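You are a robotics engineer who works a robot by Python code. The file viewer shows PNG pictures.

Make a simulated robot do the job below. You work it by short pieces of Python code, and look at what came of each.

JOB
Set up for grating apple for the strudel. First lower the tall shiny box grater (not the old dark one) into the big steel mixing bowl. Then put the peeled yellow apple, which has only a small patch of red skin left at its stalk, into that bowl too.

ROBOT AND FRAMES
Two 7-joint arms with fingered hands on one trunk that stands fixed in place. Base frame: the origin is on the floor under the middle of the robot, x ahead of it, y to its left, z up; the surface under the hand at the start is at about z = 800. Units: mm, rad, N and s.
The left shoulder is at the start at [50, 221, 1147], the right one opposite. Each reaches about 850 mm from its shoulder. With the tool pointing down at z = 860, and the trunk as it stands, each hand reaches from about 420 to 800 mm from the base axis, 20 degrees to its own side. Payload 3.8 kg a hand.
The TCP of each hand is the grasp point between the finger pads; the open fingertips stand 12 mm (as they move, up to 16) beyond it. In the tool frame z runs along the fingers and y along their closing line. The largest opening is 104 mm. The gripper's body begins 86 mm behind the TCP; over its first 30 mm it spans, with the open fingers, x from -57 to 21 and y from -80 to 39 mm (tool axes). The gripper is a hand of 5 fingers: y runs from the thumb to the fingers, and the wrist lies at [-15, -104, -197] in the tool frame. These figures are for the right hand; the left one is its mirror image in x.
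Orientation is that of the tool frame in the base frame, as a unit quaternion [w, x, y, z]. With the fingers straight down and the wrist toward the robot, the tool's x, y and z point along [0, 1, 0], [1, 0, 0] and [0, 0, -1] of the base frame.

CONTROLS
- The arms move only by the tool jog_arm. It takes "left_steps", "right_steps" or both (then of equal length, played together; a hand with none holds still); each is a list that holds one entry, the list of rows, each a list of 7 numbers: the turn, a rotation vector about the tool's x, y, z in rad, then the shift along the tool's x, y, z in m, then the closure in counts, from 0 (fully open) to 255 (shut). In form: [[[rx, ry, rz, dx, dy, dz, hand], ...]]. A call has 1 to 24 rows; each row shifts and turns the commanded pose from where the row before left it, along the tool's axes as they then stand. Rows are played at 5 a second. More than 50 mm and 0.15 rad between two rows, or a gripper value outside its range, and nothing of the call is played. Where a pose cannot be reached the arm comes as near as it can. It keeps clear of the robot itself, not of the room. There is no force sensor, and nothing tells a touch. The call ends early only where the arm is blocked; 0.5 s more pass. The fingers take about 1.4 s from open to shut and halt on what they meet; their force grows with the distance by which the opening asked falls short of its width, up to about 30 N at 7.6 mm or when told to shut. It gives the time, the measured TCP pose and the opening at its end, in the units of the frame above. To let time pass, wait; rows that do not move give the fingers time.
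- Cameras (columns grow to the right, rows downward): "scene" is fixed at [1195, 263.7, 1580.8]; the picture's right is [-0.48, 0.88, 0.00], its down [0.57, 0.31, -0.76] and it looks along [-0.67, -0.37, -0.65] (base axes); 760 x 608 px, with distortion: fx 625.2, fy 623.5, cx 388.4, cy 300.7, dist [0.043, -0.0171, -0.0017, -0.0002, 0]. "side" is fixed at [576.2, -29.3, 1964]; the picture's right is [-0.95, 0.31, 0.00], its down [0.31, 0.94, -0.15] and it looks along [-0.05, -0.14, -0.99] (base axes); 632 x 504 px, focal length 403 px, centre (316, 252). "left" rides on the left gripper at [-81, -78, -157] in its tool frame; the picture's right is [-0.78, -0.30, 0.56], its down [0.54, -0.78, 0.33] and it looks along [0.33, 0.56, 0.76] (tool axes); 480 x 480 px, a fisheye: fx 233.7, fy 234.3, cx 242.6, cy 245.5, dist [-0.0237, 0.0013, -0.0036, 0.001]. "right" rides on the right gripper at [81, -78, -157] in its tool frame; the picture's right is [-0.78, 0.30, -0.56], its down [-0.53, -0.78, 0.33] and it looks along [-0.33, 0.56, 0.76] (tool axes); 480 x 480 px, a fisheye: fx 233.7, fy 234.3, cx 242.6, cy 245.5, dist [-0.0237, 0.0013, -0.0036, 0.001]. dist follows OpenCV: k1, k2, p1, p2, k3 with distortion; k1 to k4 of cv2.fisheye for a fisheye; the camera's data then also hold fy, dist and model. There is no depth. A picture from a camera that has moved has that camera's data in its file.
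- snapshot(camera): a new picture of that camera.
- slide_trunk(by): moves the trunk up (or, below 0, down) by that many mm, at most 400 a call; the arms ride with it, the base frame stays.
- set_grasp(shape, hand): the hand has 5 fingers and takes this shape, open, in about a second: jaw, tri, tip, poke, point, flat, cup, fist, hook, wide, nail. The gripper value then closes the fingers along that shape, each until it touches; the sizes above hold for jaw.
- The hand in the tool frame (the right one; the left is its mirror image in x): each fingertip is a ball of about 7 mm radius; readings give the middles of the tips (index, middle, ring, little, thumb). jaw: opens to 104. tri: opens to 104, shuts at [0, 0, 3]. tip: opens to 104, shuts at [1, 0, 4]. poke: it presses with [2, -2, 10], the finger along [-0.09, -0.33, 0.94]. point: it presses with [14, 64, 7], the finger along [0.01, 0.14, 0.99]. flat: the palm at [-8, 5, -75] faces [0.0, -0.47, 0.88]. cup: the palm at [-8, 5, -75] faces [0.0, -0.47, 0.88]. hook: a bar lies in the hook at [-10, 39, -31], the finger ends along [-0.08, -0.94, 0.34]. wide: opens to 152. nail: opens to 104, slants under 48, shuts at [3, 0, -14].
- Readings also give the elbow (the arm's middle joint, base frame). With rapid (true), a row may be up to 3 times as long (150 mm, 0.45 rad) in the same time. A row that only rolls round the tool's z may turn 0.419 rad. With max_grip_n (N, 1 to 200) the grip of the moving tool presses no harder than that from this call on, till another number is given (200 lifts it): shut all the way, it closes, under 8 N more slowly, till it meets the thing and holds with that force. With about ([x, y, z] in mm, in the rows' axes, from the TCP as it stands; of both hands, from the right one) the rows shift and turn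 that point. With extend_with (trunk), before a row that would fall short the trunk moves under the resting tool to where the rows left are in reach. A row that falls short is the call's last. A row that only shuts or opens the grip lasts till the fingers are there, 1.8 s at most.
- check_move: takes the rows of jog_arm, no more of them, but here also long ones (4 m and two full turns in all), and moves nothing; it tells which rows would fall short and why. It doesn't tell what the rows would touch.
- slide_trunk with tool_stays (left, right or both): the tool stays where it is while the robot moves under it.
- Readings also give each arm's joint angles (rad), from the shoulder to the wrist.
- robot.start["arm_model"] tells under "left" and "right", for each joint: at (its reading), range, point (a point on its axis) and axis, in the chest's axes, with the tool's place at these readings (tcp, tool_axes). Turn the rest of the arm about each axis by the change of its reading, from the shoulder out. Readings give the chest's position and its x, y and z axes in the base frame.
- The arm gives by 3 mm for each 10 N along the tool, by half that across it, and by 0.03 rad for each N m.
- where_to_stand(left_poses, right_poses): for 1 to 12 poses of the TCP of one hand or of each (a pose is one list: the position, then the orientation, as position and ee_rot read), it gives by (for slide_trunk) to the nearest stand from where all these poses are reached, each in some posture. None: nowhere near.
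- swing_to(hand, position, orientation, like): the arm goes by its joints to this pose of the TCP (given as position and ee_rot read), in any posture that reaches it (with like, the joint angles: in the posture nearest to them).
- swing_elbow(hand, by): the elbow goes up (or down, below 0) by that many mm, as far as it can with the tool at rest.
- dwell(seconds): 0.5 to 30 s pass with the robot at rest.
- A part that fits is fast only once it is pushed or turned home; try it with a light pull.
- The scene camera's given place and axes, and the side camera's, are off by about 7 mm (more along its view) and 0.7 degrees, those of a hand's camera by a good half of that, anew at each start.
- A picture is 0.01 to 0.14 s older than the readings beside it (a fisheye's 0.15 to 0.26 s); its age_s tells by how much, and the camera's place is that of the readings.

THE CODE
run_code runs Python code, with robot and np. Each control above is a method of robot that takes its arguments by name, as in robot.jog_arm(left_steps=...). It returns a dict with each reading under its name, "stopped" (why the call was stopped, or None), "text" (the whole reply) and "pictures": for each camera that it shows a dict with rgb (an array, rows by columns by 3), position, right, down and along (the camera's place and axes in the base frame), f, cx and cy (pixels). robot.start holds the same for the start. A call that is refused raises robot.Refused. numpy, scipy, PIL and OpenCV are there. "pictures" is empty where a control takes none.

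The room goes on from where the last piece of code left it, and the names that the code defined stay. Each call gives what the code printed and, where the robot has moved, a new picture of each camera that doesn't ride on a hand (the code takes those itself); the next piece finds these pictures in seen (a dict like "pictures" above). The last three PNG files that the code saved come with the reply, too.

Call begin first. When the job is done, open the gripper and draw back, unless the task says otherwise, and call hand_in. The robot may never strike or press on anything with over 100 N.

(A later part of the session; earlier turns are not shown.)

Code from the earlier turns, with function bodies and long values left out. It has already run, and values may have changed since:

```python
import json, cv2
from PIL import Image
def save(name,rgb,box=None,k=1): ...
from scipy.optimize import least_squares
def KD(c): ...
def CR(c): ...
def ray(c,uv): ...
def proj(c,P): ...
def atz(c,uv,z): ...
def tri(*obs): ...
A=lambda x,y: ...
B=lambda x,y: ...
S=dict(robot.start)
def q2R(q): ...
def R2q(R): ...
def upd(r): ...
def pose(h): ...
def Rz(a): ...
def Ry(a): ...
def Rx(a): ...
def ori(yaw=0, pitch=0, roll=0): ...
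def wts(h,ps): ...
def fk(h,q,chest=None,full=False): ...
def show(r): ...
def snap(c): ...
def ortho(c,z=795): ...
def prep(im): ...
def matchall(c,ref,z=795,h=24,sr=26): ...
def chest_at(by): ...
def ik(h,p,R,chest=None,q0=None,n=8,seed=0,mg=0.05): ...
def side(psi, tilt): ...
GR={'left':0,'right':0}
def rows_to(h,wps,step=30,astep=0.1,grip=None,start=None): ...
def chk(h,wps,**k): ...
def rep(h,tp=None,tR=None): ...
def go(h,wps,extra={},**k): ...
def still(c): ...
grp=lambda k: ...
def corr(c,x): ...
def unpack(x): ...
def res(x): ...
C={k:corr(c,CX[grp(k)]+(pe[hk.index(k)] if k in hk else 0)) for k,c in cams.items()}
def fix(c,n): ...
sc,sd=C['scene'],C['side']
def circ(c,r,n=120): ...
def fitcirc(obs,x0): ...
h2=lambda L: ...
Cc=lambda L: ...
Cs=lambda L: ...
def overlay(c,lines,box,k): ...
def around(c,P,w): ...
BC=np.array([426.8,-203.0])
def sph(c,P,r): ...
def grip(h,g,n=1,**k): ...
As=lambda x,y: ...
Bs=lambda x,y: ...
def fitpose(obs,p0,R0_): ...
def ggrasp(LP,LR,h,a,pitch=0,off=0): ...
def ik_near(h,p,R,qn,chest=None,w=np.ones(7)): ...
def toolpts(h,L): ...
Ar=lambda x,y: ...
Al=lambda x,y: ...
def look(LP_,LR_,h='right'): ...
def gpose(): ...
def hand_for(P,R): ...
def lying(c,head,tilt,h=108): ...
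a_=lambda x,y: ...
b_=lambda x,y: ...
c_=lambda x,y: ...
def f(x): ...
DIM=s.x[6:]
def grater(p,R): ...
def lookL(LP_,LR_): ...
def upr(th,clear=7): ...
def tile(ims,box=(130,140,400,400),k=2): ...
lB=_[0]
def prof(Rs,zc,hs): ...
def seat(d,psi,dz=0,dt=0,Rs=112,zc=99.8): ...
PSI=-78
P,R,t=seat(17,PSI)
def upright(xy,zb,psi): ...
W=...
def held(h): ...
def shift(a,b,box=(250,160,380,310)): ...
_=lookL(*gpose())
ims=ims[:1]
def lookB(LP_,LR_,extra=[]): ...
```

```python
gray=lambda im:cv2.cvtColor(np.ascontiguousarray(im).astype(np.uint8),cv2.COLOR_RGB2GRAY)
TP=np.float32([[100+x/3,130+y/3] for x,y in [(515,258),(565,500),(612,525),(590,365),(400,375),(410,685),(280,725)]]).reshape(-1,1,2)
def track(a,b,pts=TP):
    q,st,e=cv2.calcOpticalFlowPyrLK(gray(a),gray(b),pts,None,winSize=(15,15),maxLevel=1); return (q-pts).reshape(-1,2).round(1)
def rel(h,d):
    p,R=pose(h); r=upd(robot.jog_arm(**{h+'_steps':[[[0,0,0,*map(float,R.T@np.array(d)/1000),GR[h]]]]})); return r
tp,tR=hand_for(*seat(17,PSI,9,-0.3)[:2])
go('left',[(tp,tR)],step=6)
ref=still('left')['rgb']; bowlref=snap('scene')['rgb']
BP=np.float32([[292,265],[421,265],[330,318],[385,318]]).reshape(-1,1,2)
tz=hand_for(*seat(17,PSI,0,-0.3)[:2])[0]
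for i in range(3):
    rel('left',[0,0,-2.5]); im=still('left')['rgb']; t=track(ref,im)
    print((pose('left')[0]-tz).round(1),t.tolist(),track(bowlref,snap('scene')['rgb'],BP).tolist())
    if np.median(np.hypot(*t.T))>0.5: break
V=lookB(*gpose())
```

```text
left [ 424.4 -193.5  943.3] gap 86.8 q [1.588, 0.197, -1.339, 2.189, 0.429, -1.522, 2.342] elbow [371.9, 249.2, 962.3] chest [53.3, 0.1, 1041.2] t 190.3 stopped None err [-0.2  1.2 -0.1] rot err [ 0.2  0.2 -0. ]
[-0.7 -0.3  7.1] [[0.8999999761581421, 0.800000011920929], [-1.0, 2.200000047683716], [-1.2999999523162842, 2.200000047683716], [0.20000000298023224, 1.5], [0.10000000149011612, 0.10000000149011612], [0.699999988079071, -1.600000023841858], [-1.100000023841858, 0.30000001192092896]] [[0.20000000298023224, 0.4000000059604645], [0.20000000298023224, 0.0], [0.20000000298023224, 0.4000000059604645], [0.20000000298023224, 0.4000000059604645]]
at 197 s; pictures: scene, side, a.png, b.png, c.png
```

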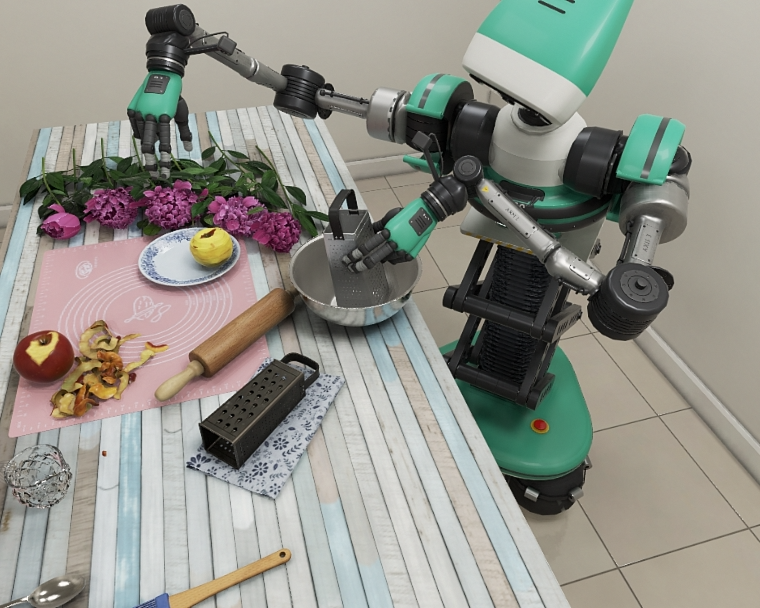

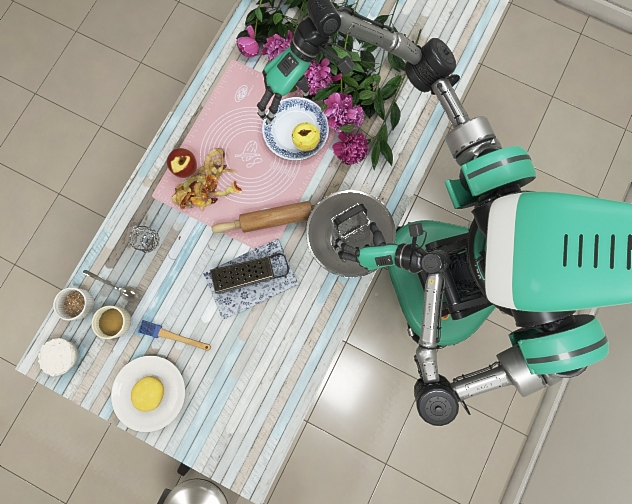

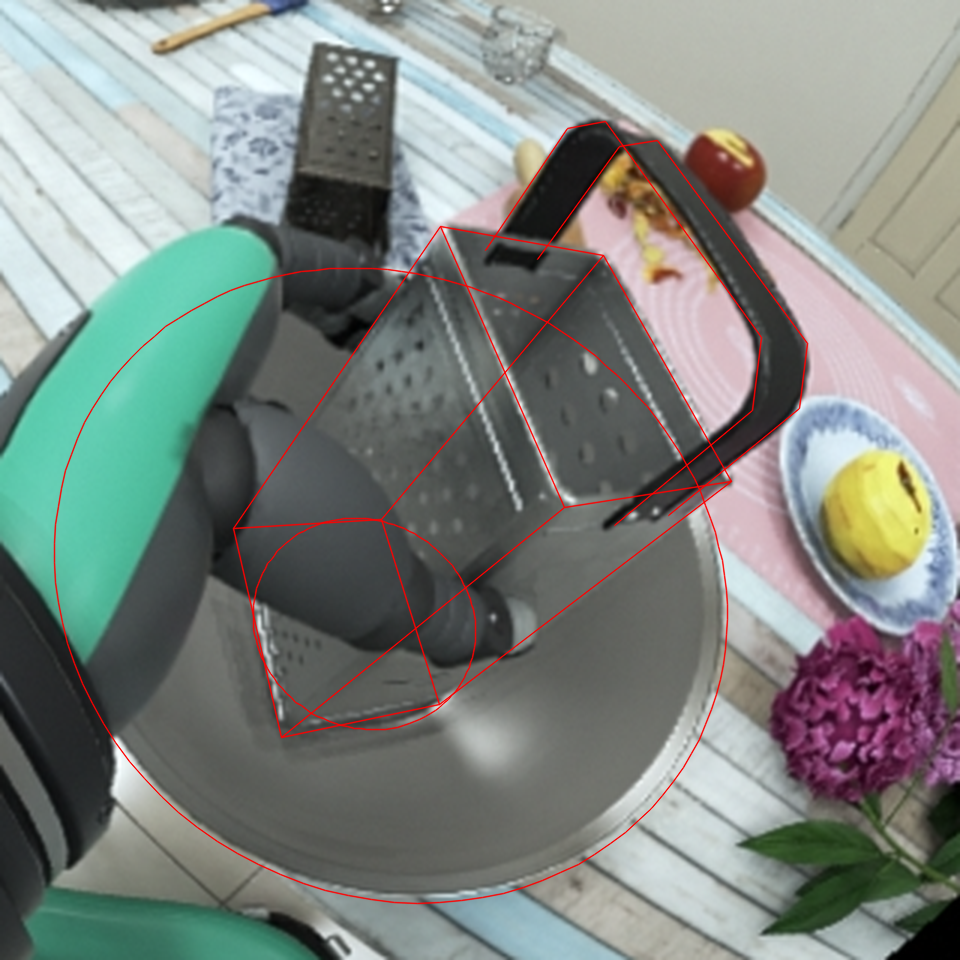

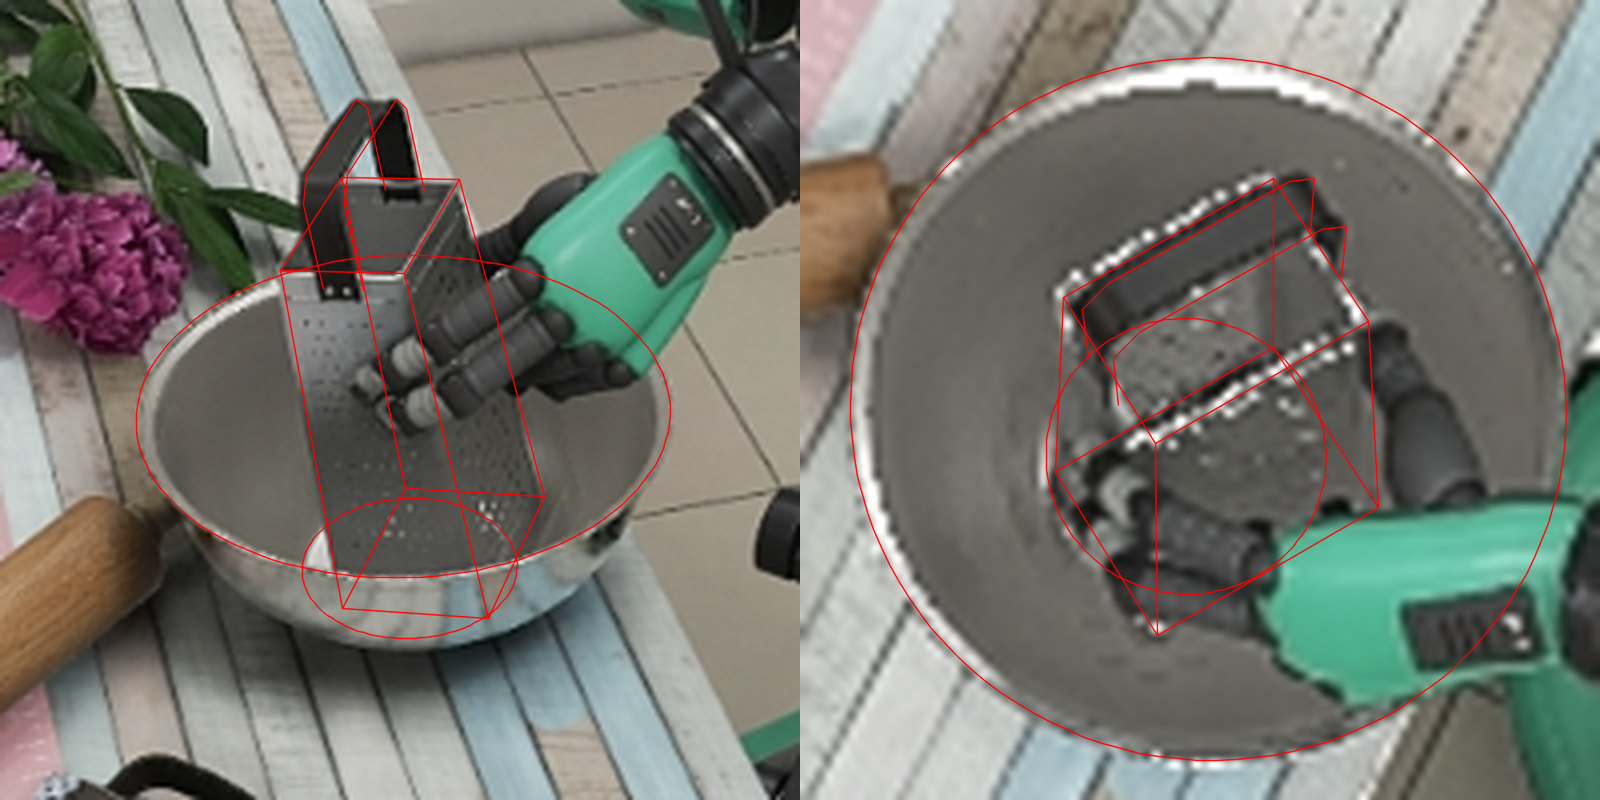

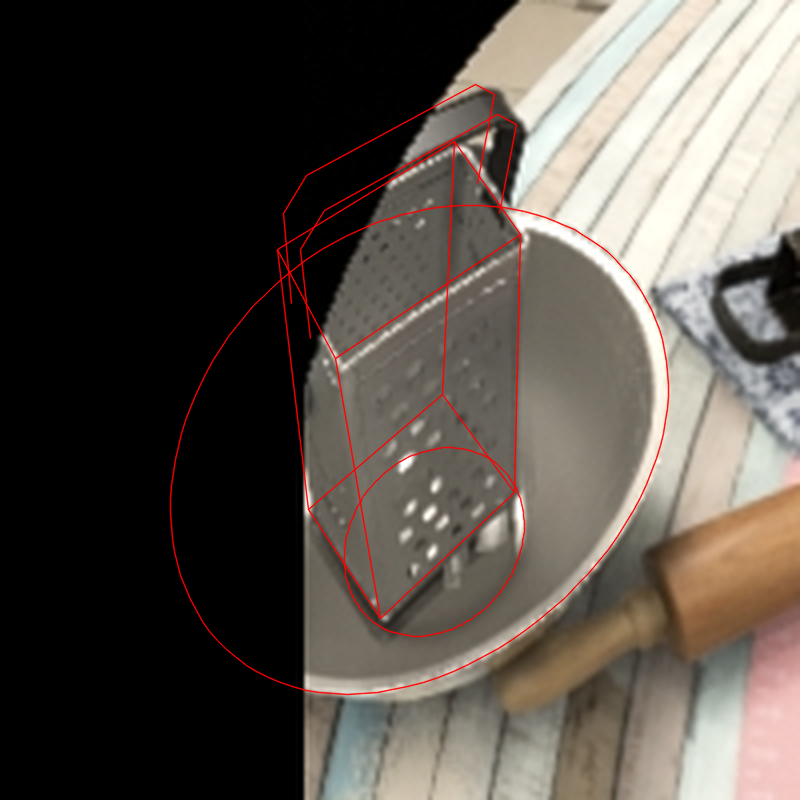

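```python
np.set_printoptions(suppress=True,precision=2)
U=Rz(PSI)@np.array([1.,0,0]); T=Rz(PSI)@np.array([0,1.,0])
def track(a,b,pts=TP,w=15):
    q,st,e=cv2.calcOpticalFlowPyrLK(gray(a),gray(b),pts,None,winSize=(w,w),maxLevel=1); return (q-pts).reshape(-1,2).astype(float).round(1)
TP=np.float32([[100+x/3,130+y/3] for x,y in [(495,258),(537,265),(609,526),(655,515),(400,375),(285,635)]]).reshape(-1,1,2)
def gstate():
    P,R=gpose(); d=P[:2]-BC
    return f"base d {-d@U[:2]:.1f} t {d@T[:2]:.1f} h {P[2]-803:.1f} tilt {np.degrees(np.arcsin(R[:,2]@U)):.1f} side {np.degrees(np.arcsin(R[:,2]@T)):.1f} nearh {P[2]-803-35.8*R[2,1]:.1f}"
def place(d,h,tilt,t=0):
    return hand_for(np.r_[BC,803+h]-d*U+t*T,Rz(PSI+90)@Rx(tilt))
print(gstate())
rel('left',[0,0,4]); ref=still('left')['rgb']; b=snap('scene')['rgb']; print(gstate(),track(bowlref,b,BP).tolist()); bowlref=b
go('left',[place(11,15,10.3)],step=3); im=still('left')['rgb']; print(gstate(),track(ref,im,TP,11).tolist()); ref=im
for i in range(5):
    rel('left',[0,0,-1.5]); im=still('left')['rgb']; t=track(ref,im,TP,11); tb=track(bowlref,snap('scene')['rgb'],BP)
    print(gstate(),t.tolist(),tb.mean(0))
    if np.median(np.hypot(*t.T))>0.55 or np.hypot(*tb.mean(0))>0.2: break
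V=lookB(*gpose())
```

```text
base d 17.7 t -0.7 h 12.9 tilt 9.5 side 0.1 nearh 7.0
base d 17.5 t -2.0 h 17.8 tilt 9.4 side 0.2 nearh 11.9 [[0.2, 0.4], [0.1, -0.2], [0.2, 0.3], [0.2, 0.4]]
left [ 427.9 -203.4  941.9] gap 87.4 q [1.592, 0.162, -1.344, 2.147, 0.426, -1.522, 2.328] elbow [376.5, 236.2, 959.8] chest [53.2, 0.2, 1041.2] t 202.8 stopped None err [ 1.6 -0.5 -1.4] rot err [ 0.2 -0.1 -0. ]
base d 10.6 t 1.9 h 13.6 tilt 10.4 side -0.2 nearh 7.1 [[-0.0, -0.5], [-0.1, -0.4], [0.8, -1.0], [0.5, -1.1], [0.1, -0.2], [0.9, 0.3]]
base d 10.4 t 2.2 h 13.3 tilt 10.4 side -0.1 nearh 6.8 [[-0.4, -0.3], [0.1, -0.4], [0.2, -0.4], [0.2, 0.1], [0.2, -0.1], [0.8, 0.9]] [ 0.   -0.03]
base d 10.9 t 1.7 h 11.0 tilt 10.4 side -0.2 nearh 4.5 [[0.4, 0.3], [0.4, 0.3], [-0.3, 1.3], [-0.0, 1.1], [-0.0, 0.5], [1.1, 1.0]] [-0.2  0.4]
at 212 s; pictures: scene, side, a.png, b.png, c.png
```

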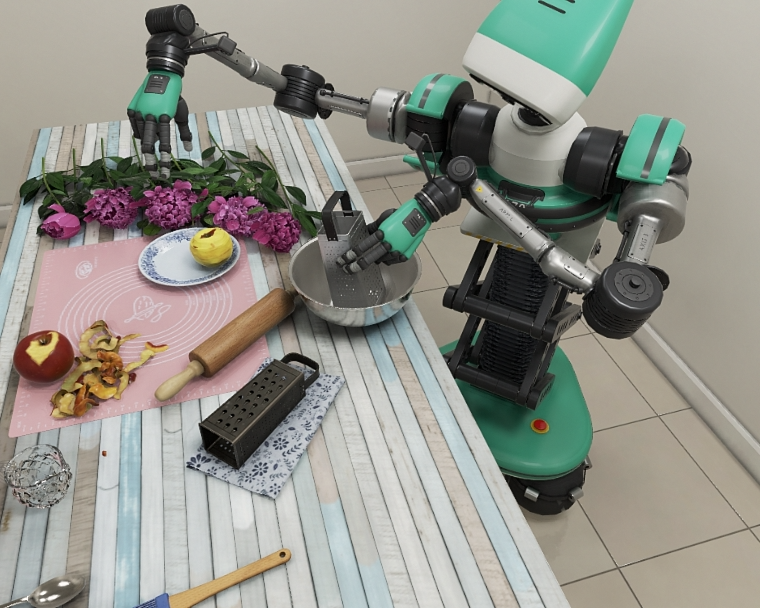

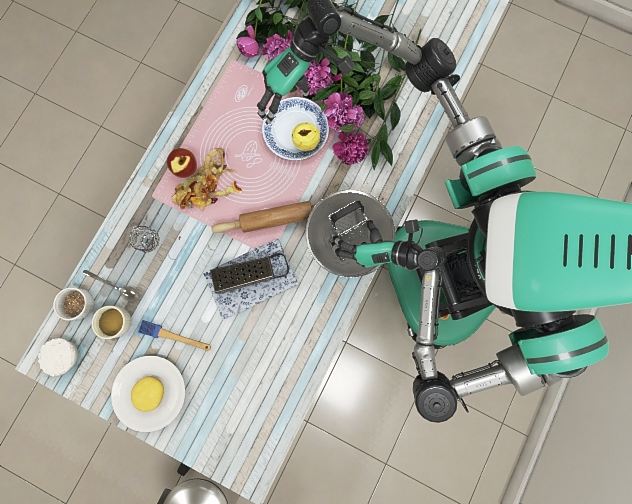

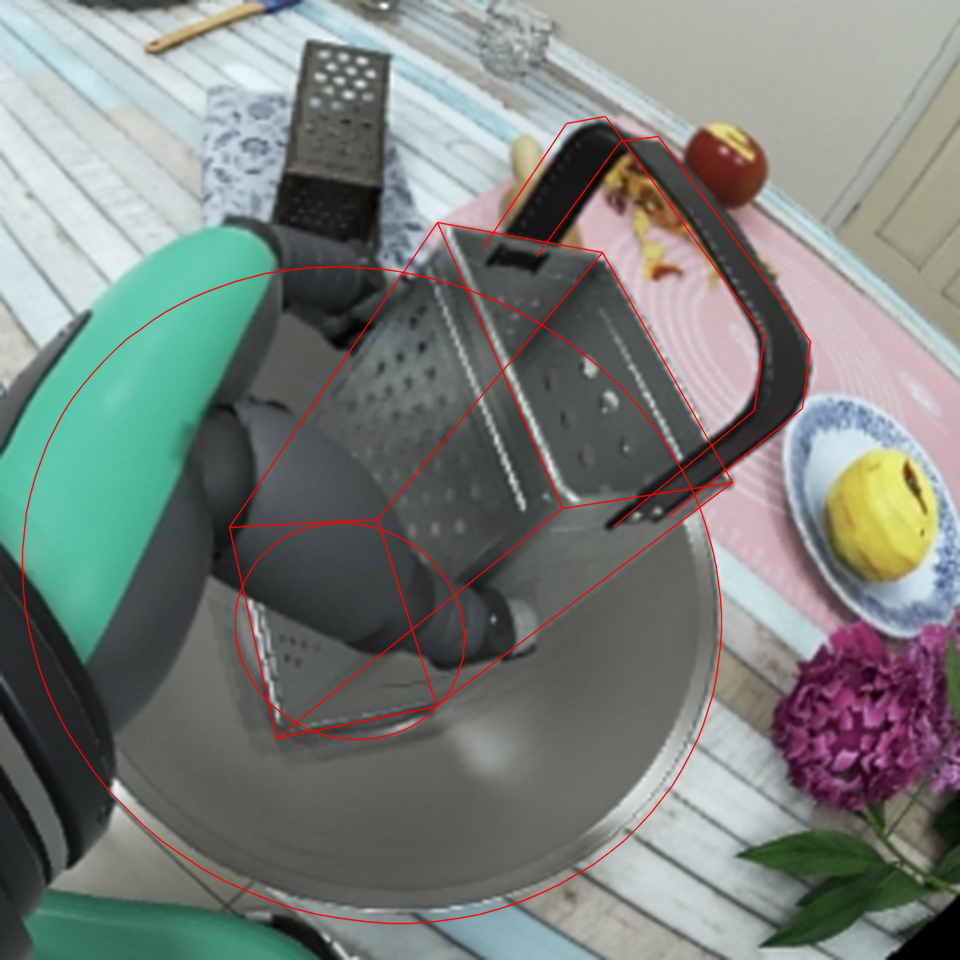

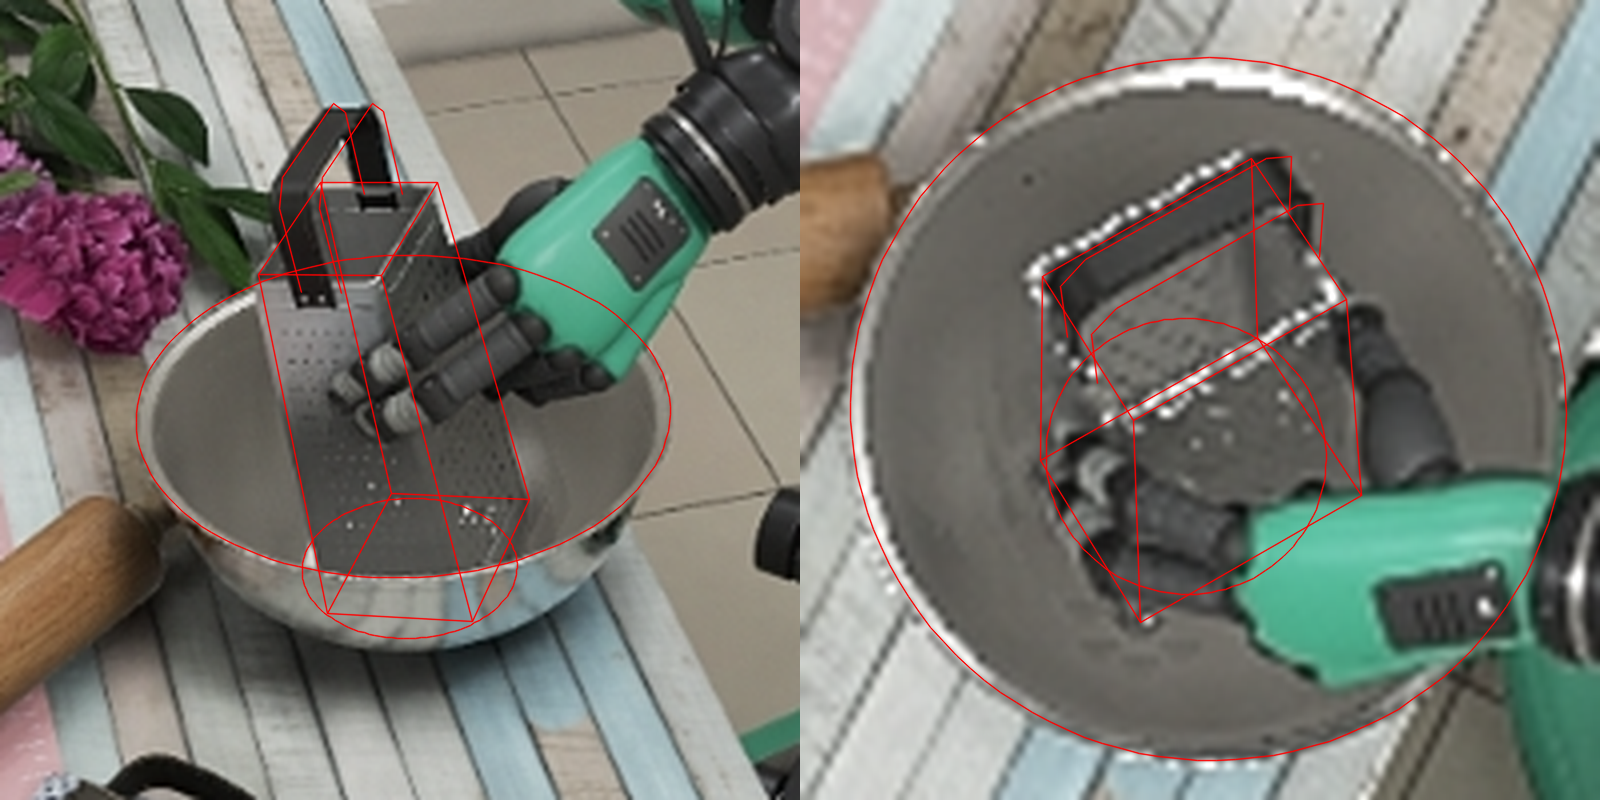

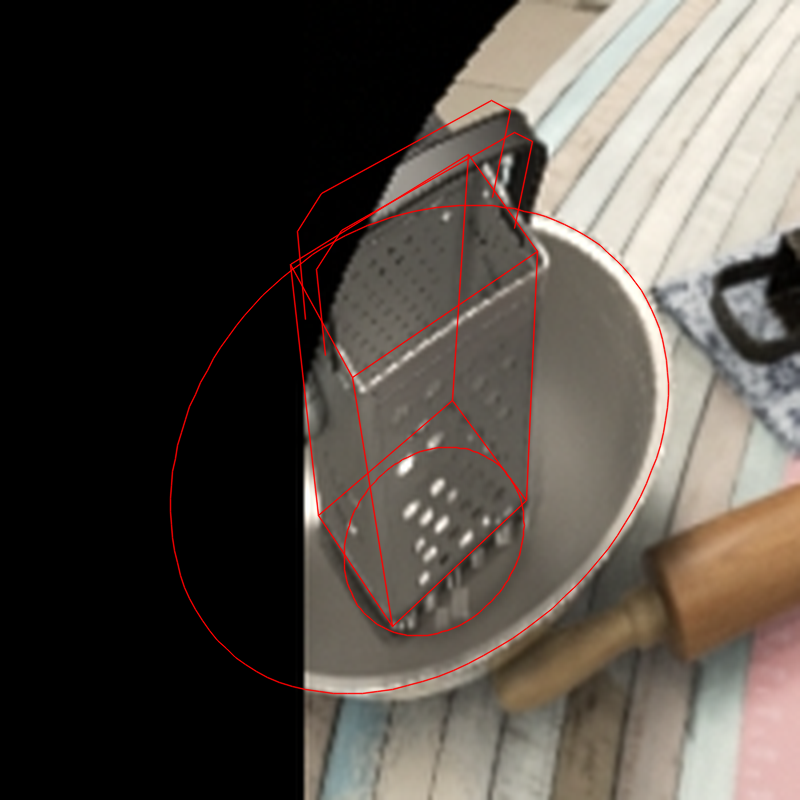

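```python
l,r,s,d=V
save('a.png',l['rgb'],(170,190,360,390),5)
save('b.png',np.hstack([np.array(Image.fromarray(s['rgb']).crop((300,180,410,320)).resize((770,980),Image.LANCZOS)),np.array(Image.fromarray(d['rgb']).crop((320,195,375,265)).resize((770,980),Image.LANCZOS))]))
print(around(r,np.r_[BC,900],100))
save('c.png',r['rgb'],(0,125,100,275),7)
```

```text
(np.int64(-76), np.int64(77), np.int64(124), np.int64(277))
at 212 s; pictures: a.png, b.png, c.png
```

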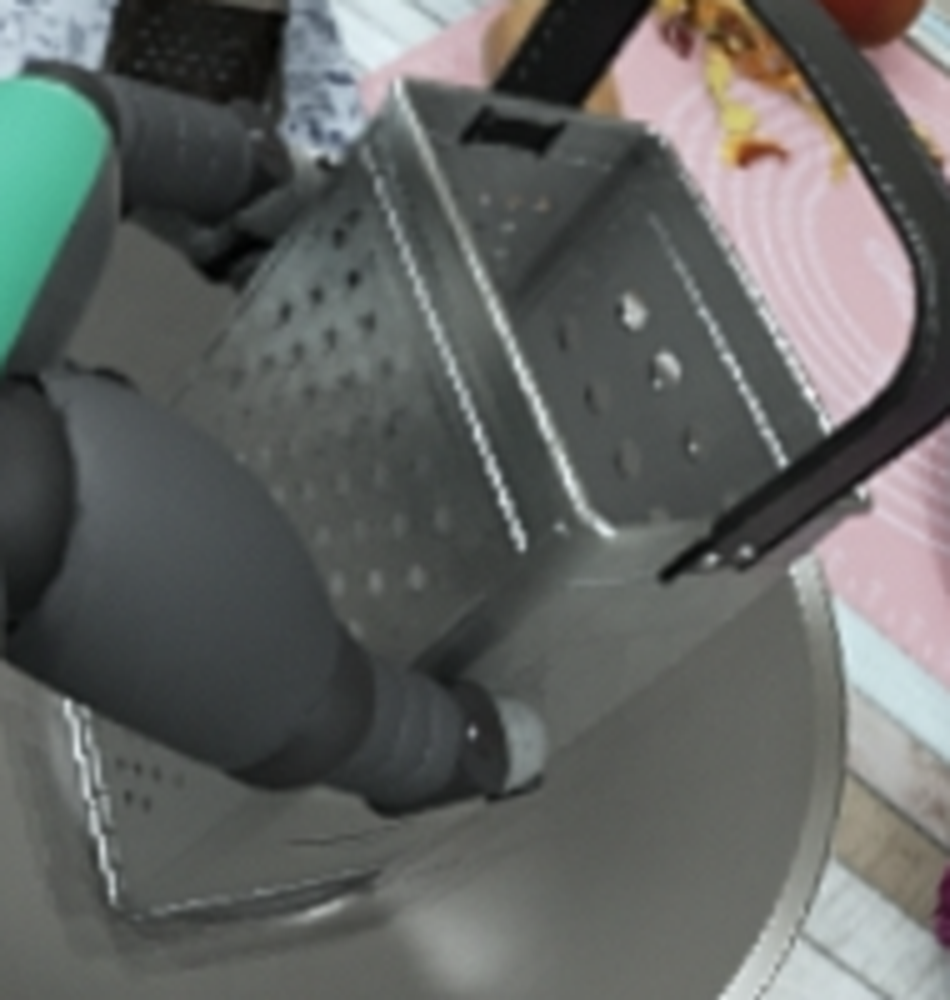

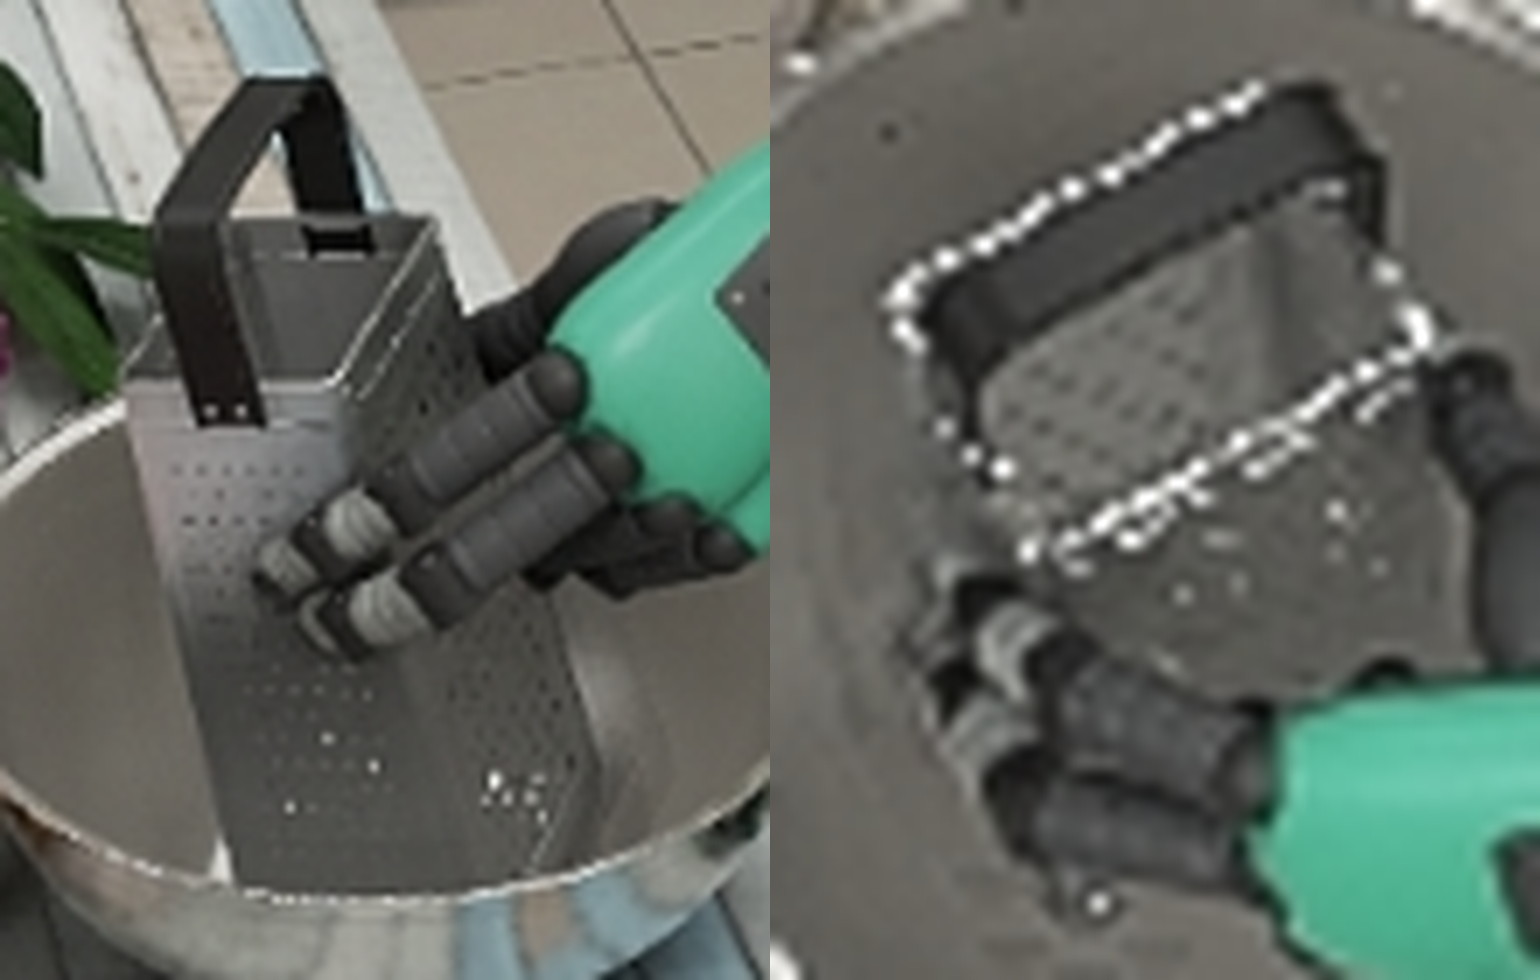

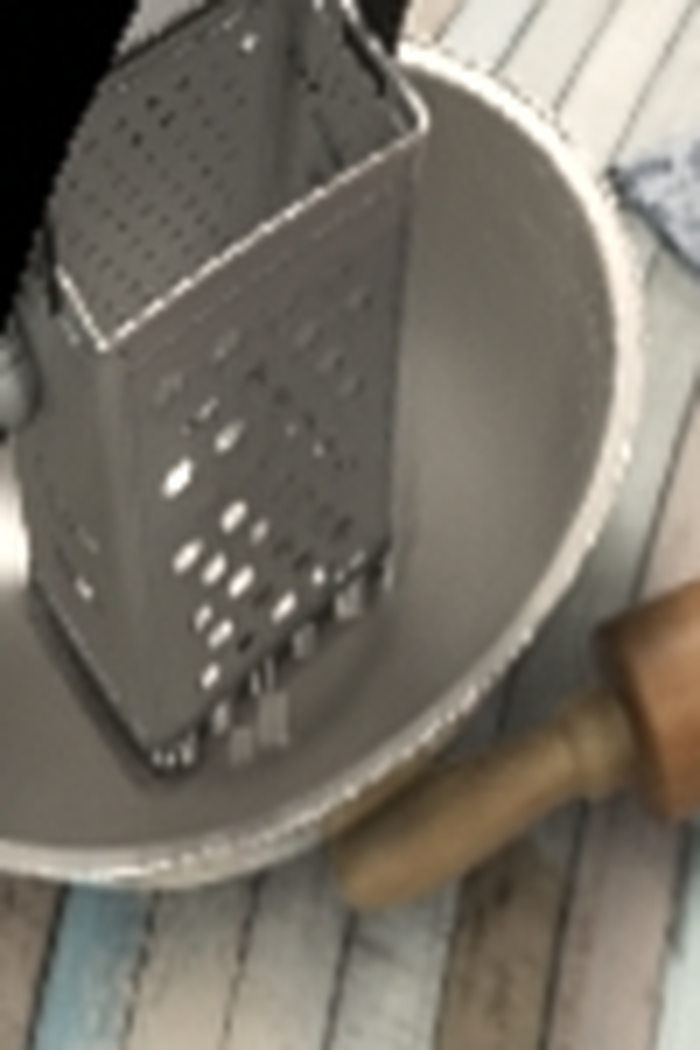

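```python
def cr(x0,y0,k,ox=0): return lambda x,y:(x0+(x-ox)/k-.5,y0+y/k-.5)
fl,fs,fd,fr=cr(170,190,5),cr(300,180,7),cr(320,195,14,770),cr(0,125,7)
cn=lambda m:np.array(m)*([DIM[2],DIM[3],DIM[4]] if m[2] else [DIM[0],DIM[1],0])
ob=[(l,(1,1,1),fl(398,78)),(l,(1,-1,1),fl(660,125)),(l,(-1,1,1),fl(597,538)),(l,(-1,-1,1),fl(873,505)),(l,(-1,1,0),fl(118,922)),(l,(-1,-1,0),fl(385,878)),
(s,(1,-1,1),fs(120,378)),(s,(1,1,1),fs(340,385)),(s,(-1,1,1),fs(436,216)),(s,(-1,1,0),fs(603,770)),
(d,(1,-1,1),fd(885,292)),(d,(1,1,1),fd(1030,560)),(d,(-1,1,1),fd(1430,340)),(d,(1,1,0),fd(1098,912)),
(r,(-1,-1,1),fr(103,352)),(r,(1,-1,1),fr(430,128)),(r,(-1,-1,0),fr(160,758)),(r,(1,-1,0),fr(392,545)),(r,(-1,1,0),fr(30,580))]
P,R=gpose()
def desc(P,R):
    d=P[:2]-BC
    return f"base d {-d@U[:2]:.1f} t {d@T[:2]:.1f} h {P[2]-803:.1f} tilt {np.degrees(np.arcsin(R[:,2]@U)):.1f} side {np.degrees(np.arcsin(R[:,2]@T)):.1f} yaw {np.degrees(np.arcsin(R[:,0]@U)):.1f}"
for nm,sub in (('all',ob),('left',ob[:6]),('fixed',ob[6:14]),('right',ob[14:])):
    P2,R2_,e=fitpose([(c,cn(m),uv) for c,m,uv in sub],P,R); print(nm,desc(P2,R2_),round(e,1))
def rimfit(c,z=899,r0=119.6,c0=None,angs=np.arange(0,360,4)):
    # outer-edge-agnostic: finds the inner edge of the bright lip, from the dark inside
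    g=cv2.GaussianBlur(gray(c['rgb']).astype(np.float32),(0,0),0.6); c0=BC if c0 is None else c0; pts=[]
    rs=np.arange(104,120,0.25)
    for a in np.radians(angs):
        Pw=np.c_[c0[0]+rs*np.cos(a),c0[1]+rs*np.sin(a),np.full(len(rs),z)]; uv=proj(c,Pw).astype(np.float32)
        if (uv<2).any() or (uv[:,0]>g.shape[1]-3).any() or (uv[:,1]>g.shape[0]-3).any(): continue
        v=cv2.remap(g,uv[None,:,0],uv[None,:,1],cv2.INTER_CUBIC)[0]; dv=np.gradient(v); k=dv.argmax()
        if dv[k]>1 and 3<k<len(rs)-3: pts.append(Pw[k,:2])
    pts=np.array(pts); s_=least_squares(lambda x:np.hypot(*(pts-x[:2]).T)-x[2],[*c0,113],loss='cauchy',f_scale=0.7)
    return s_.x.round(1),len(pts),np.median(abs(s_.fun)).round(2)
for nm,c in (('side0',sd),('side',d),('R1',C['R1']),('R0',C['R0']),('left',l),('right',r)): print(nm,rimfit(c))
```

```text
all base d 9.0 t 2.3 h 8.3 tilt 11.0 side 0.1 yaw 0.2 1.8
left base d 7.7 t 2.3 h 8.5 tilt 10.6 side 0.0 yaw 0.7 0.7
fixed base d 11.3 t 2.4 h 9.5 tilt 11.0 side 0.6 yaw 0.3 1.5
right base d 9.5 t 2.3 h 8.8 tilt 11.8 side 0.0 yaw -0.5 1.2
side0 (array([ 427.3, -202. ,  112.9]), 88, np.float64(0.31))
side (array([ 429. , -201.4,  113.3]), 73, np.float64(0.5))
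R1 (array([ 424.2, -204. ,  112.5]), 77, np.float64(0.51))
R0 (array([ 425.8, -203.3,  112.6]), 80, np.float64(0.62))
left (array([ 426.9, -204.7,  116.7]), 45, np.float64(0.86))
right (array([ 427.4, -205.6,  112.8]), 45, np.float64(0.36))
at 212 s; pictures: none, as the robot has not moved
```

```python
P2,R2_,e=fitpose([(c,cn(m),uv) for c,m,uv in ob],P,R)
p,R=pose('left'); g_p=R.T@(P2+[0,0,0.3]-p); g_R=R.T@R2_
BC=np.array([427.6,-203.0])
print(gstate()); bowlref=snap('scene')['rgb']
go('left',[place(10.5,8.2,9.0)],step=2,astep=0.015); print(gstate(),track(bowlref,still('scene')['rgb'],BP).mean(0))
ref=snap('left')['rgb']
grip('left',255,1,max_grip_n=4); upd(robot.dwell(seconds=1)); print(track(ref,snap('left')['rgb'],TP,11).tolist())
grip('left',42,1); upd(robot.dwell(seconds=1.5)); print(S['left_fingertips'])
V=lookB(*gpose())
```

```text
base d 9.2 t 1.5 h 8.6 tilt 11.0 side 0.1 nearh 1.7
left [ 427.3 -198.1  939.7] gap 85.9 q [1.567, 0.197, -1.354, 2.182, 0.38, -1.501, 2.347] elbow [371.3, 248.0, 951.6] chest [52.2, 0.1, 1042.9] t 215.5 stopped None err [ 1.2 -0.9  2. ] rot err [ 0.1 -0.4 -0.2]
base d 9.4 t 1.8 h 10.2 tilt 9.0 side -0.4 nearh 4.6 [0.08 0.3 ]
left [ 427.3 -198.   939.2] gap 87.7 q [1.567, 0.197, -1.356, 2.183, 0.38, -1.501, 2.347] elbow [371.3, 248.0, 951.6] chest [52.6, -0.9, 1042.2] t 218.1 stopped None
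[[-8.2, 49.6, 5.3], [9.0, 49.1, 5.1], [25.0, -3.6, -66.0], [37.3, -6.0, -71.1], [0.1, -47.2, 4.3]]
[[1.5, 1.6], [0.7, 1.4], [3.3, -0.1], [2.3, -0.2], [1.9, 1.2], [4.5, 3.6]]
left [ 427.2 -197.6  939.7] gap 86.3 q [1.567, 0.199, -1.354, 2.183, 0.38, -1.501, 2.347] elbow [371.3, 248.0, 951.6] chest [52.5, -0.7, 1042.3] t 220.7 stopped None
[[-9.1, 51.2, 3.7], [9.2, 50.5, 4.0], [24.8, -5.2, -63.3], [35.2, -6.8, -67.9], [-0.3, -49.5, 3.1]]
[[-9.1, 51.2, 3.7], [9.2, 50.5, 4.0], [24.8, -5.2, -63.3], [35.2, -6.8, -67.9], [-0.3, -49.5, 3.1]]
at 225 s; pictures: scene, side, a.png, b.png, c.png
```

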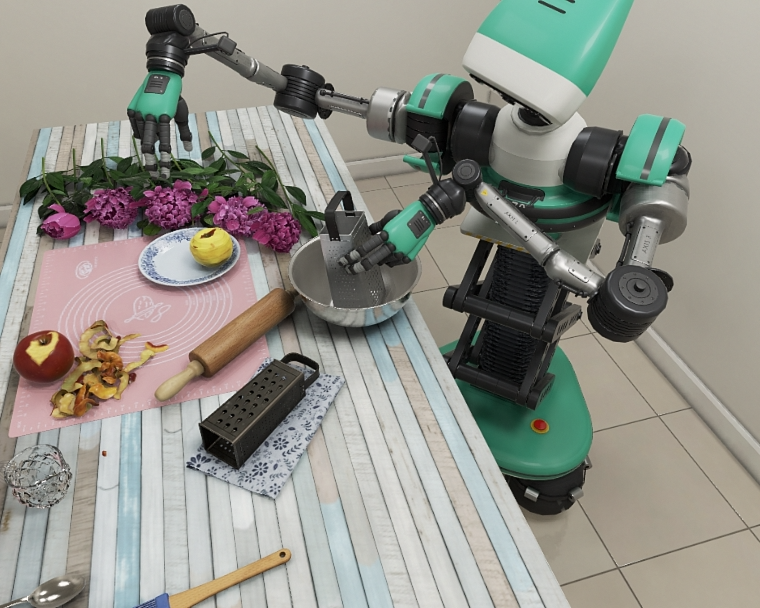

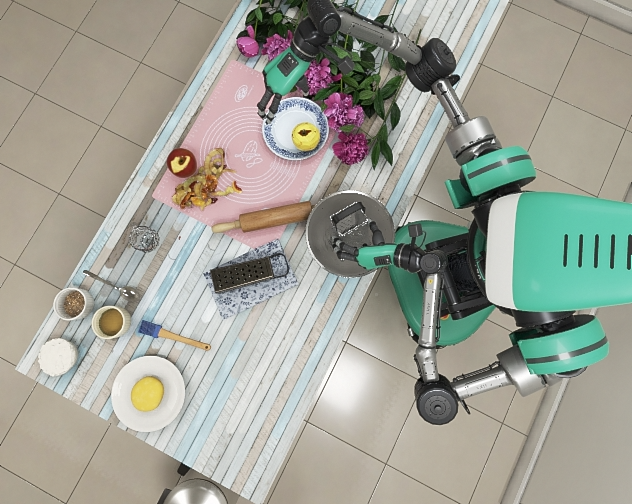

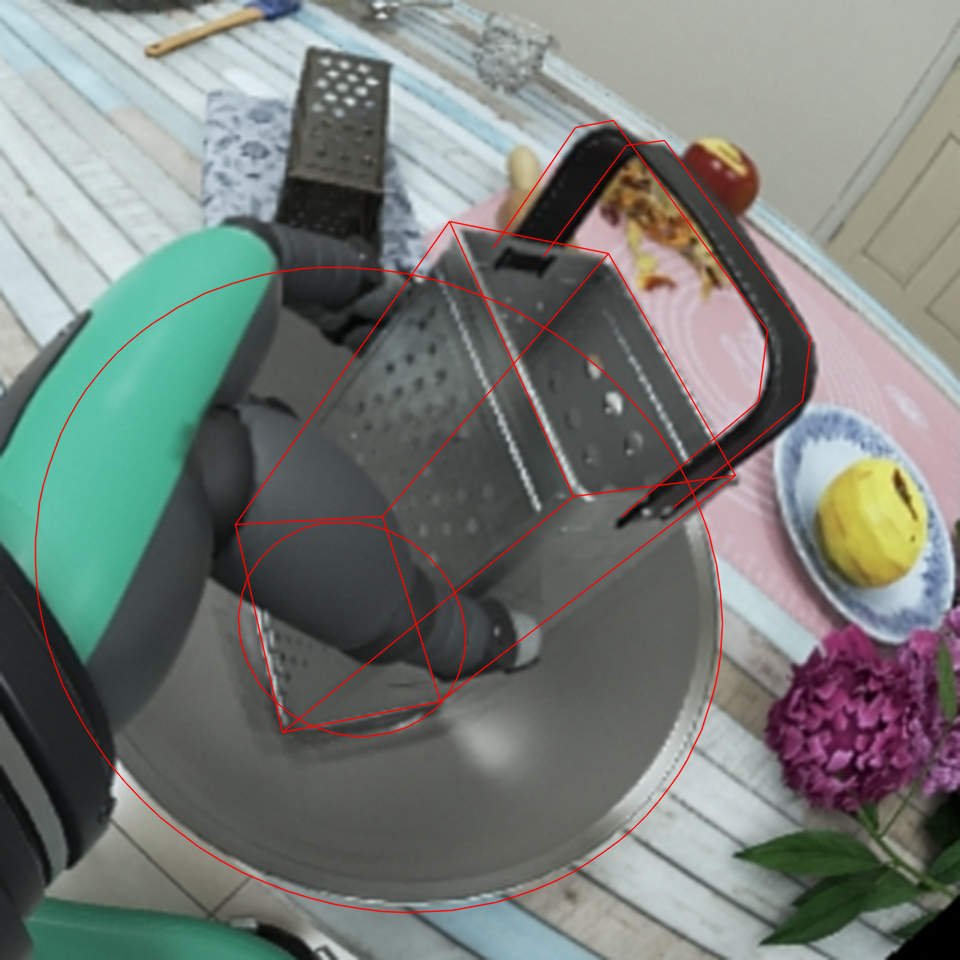

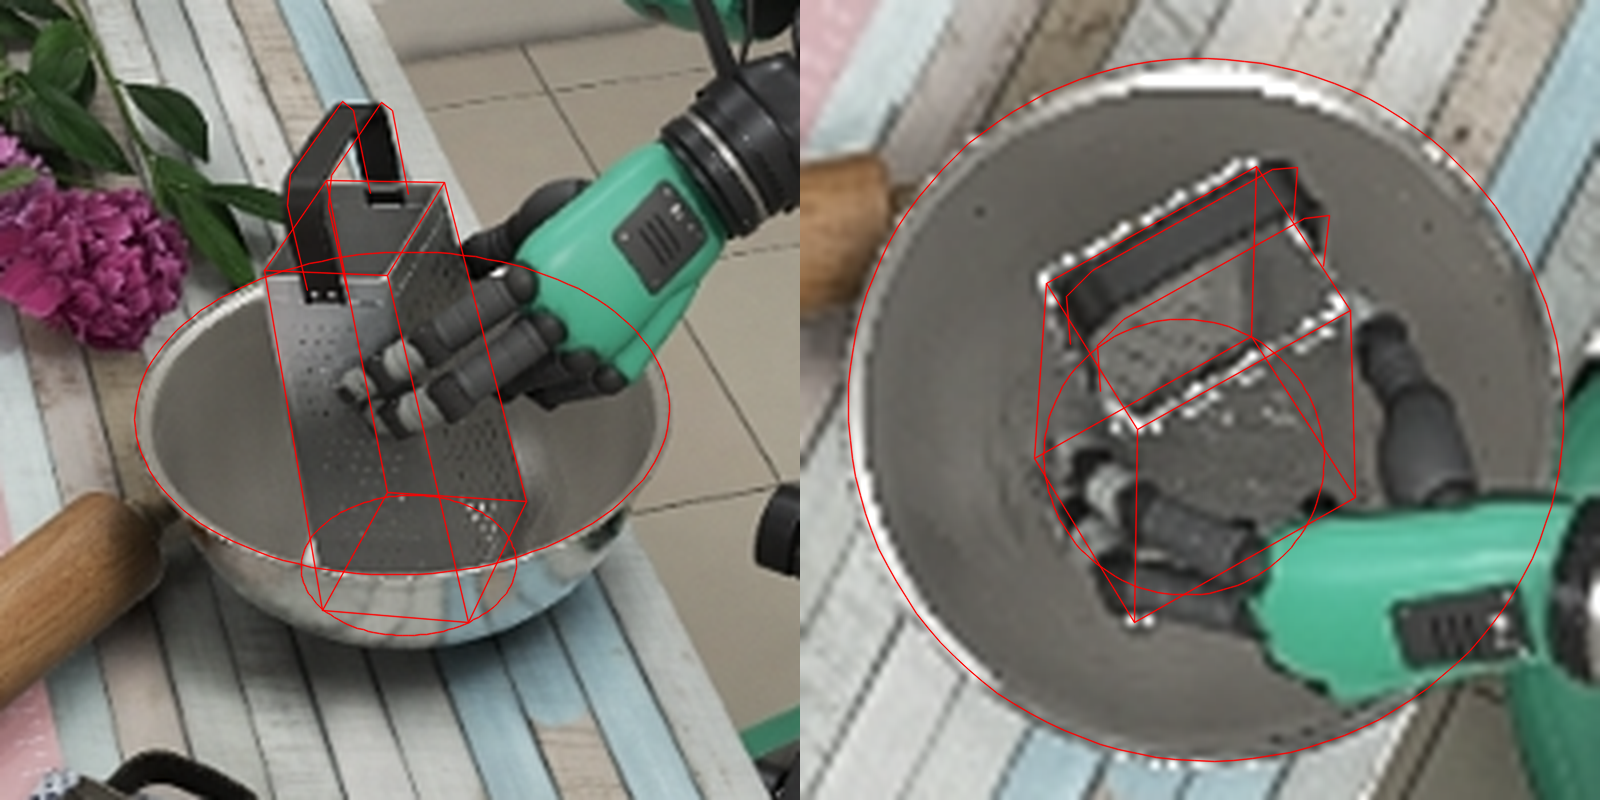

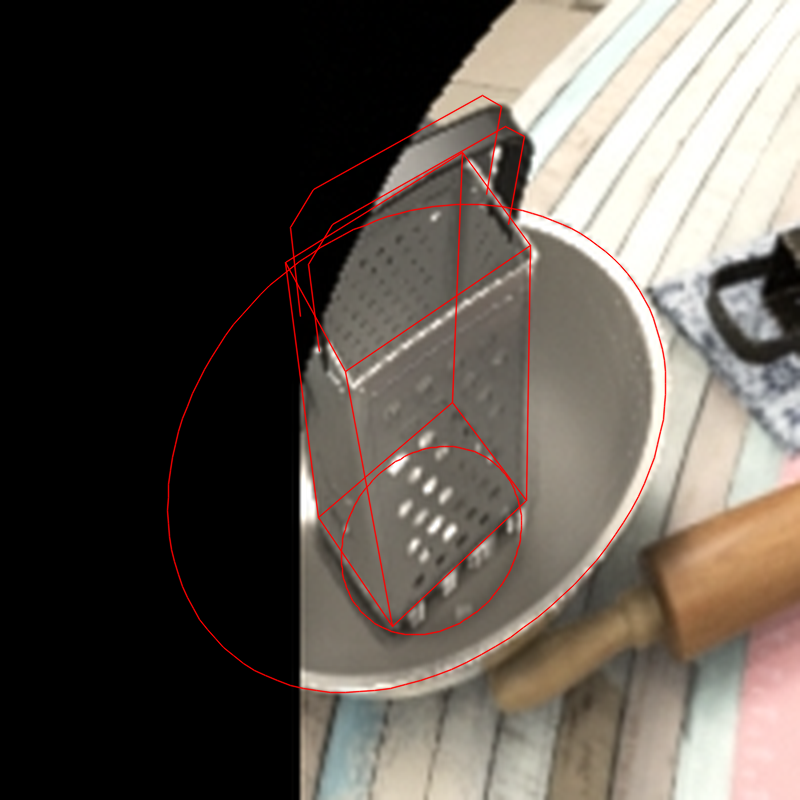

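```python
sref=snap('scene')['rgb']
grip('left',0,2); upd(robot.dwell(seconds=0.5))
pL,RL=pose('left')
go('left',[(pL-45*RL[:,2],RL),(pL-90*RL[:,2]+[15,10,0],RL)],step=8)
upd(robot.dwell(seconds=3))
GS=gpose  # keep
V=lookB(np.r_[BC,803+8.6]-9.5*U+1.5*T,Rz(PSI+90)@Rx(9.7))
HP=np.float32([[333,228],[346,197],[337,238]]).reshape(-1,1,2)
print(track(sref,V[2]['rgb'],HP,11))
```

```text
left [ 427.5 -197.8  939.2] gap 102.0 q [1.567, 0.199, -1.356, 2.182, 0.38, -1.499, 2.347] elbow [371.3, 248.0, 951.6] chest [52.5, -0.8, 1042.3] t 229.0 stopped None
[[-9.2, 59.2, 2.3], [9.6, 58.3, 4.2], [24.0, -6.4, -57.5], [36.4, -9.5, -62.6], [-0.4, -58.4, 2.3]]
left [ 423.7 -116.9  992. ] gap 102.0 q [1.592, 0.442, -1.148, 2.391, 0.6, -1.532, 2.255] elbow [357.7, 319.8, 969.2] chest [51.9, -0.0, 1043.1] t 233.0 stopped None err [-3.   0.1 -0.6] rot err [0.1 0.  0.2]
[[-0.5  0.1]
 [-0.3  0.2]
 [-0.3  0.4]]
at 239 s; pictures: scene, side, a.png, b.png, c.png
```

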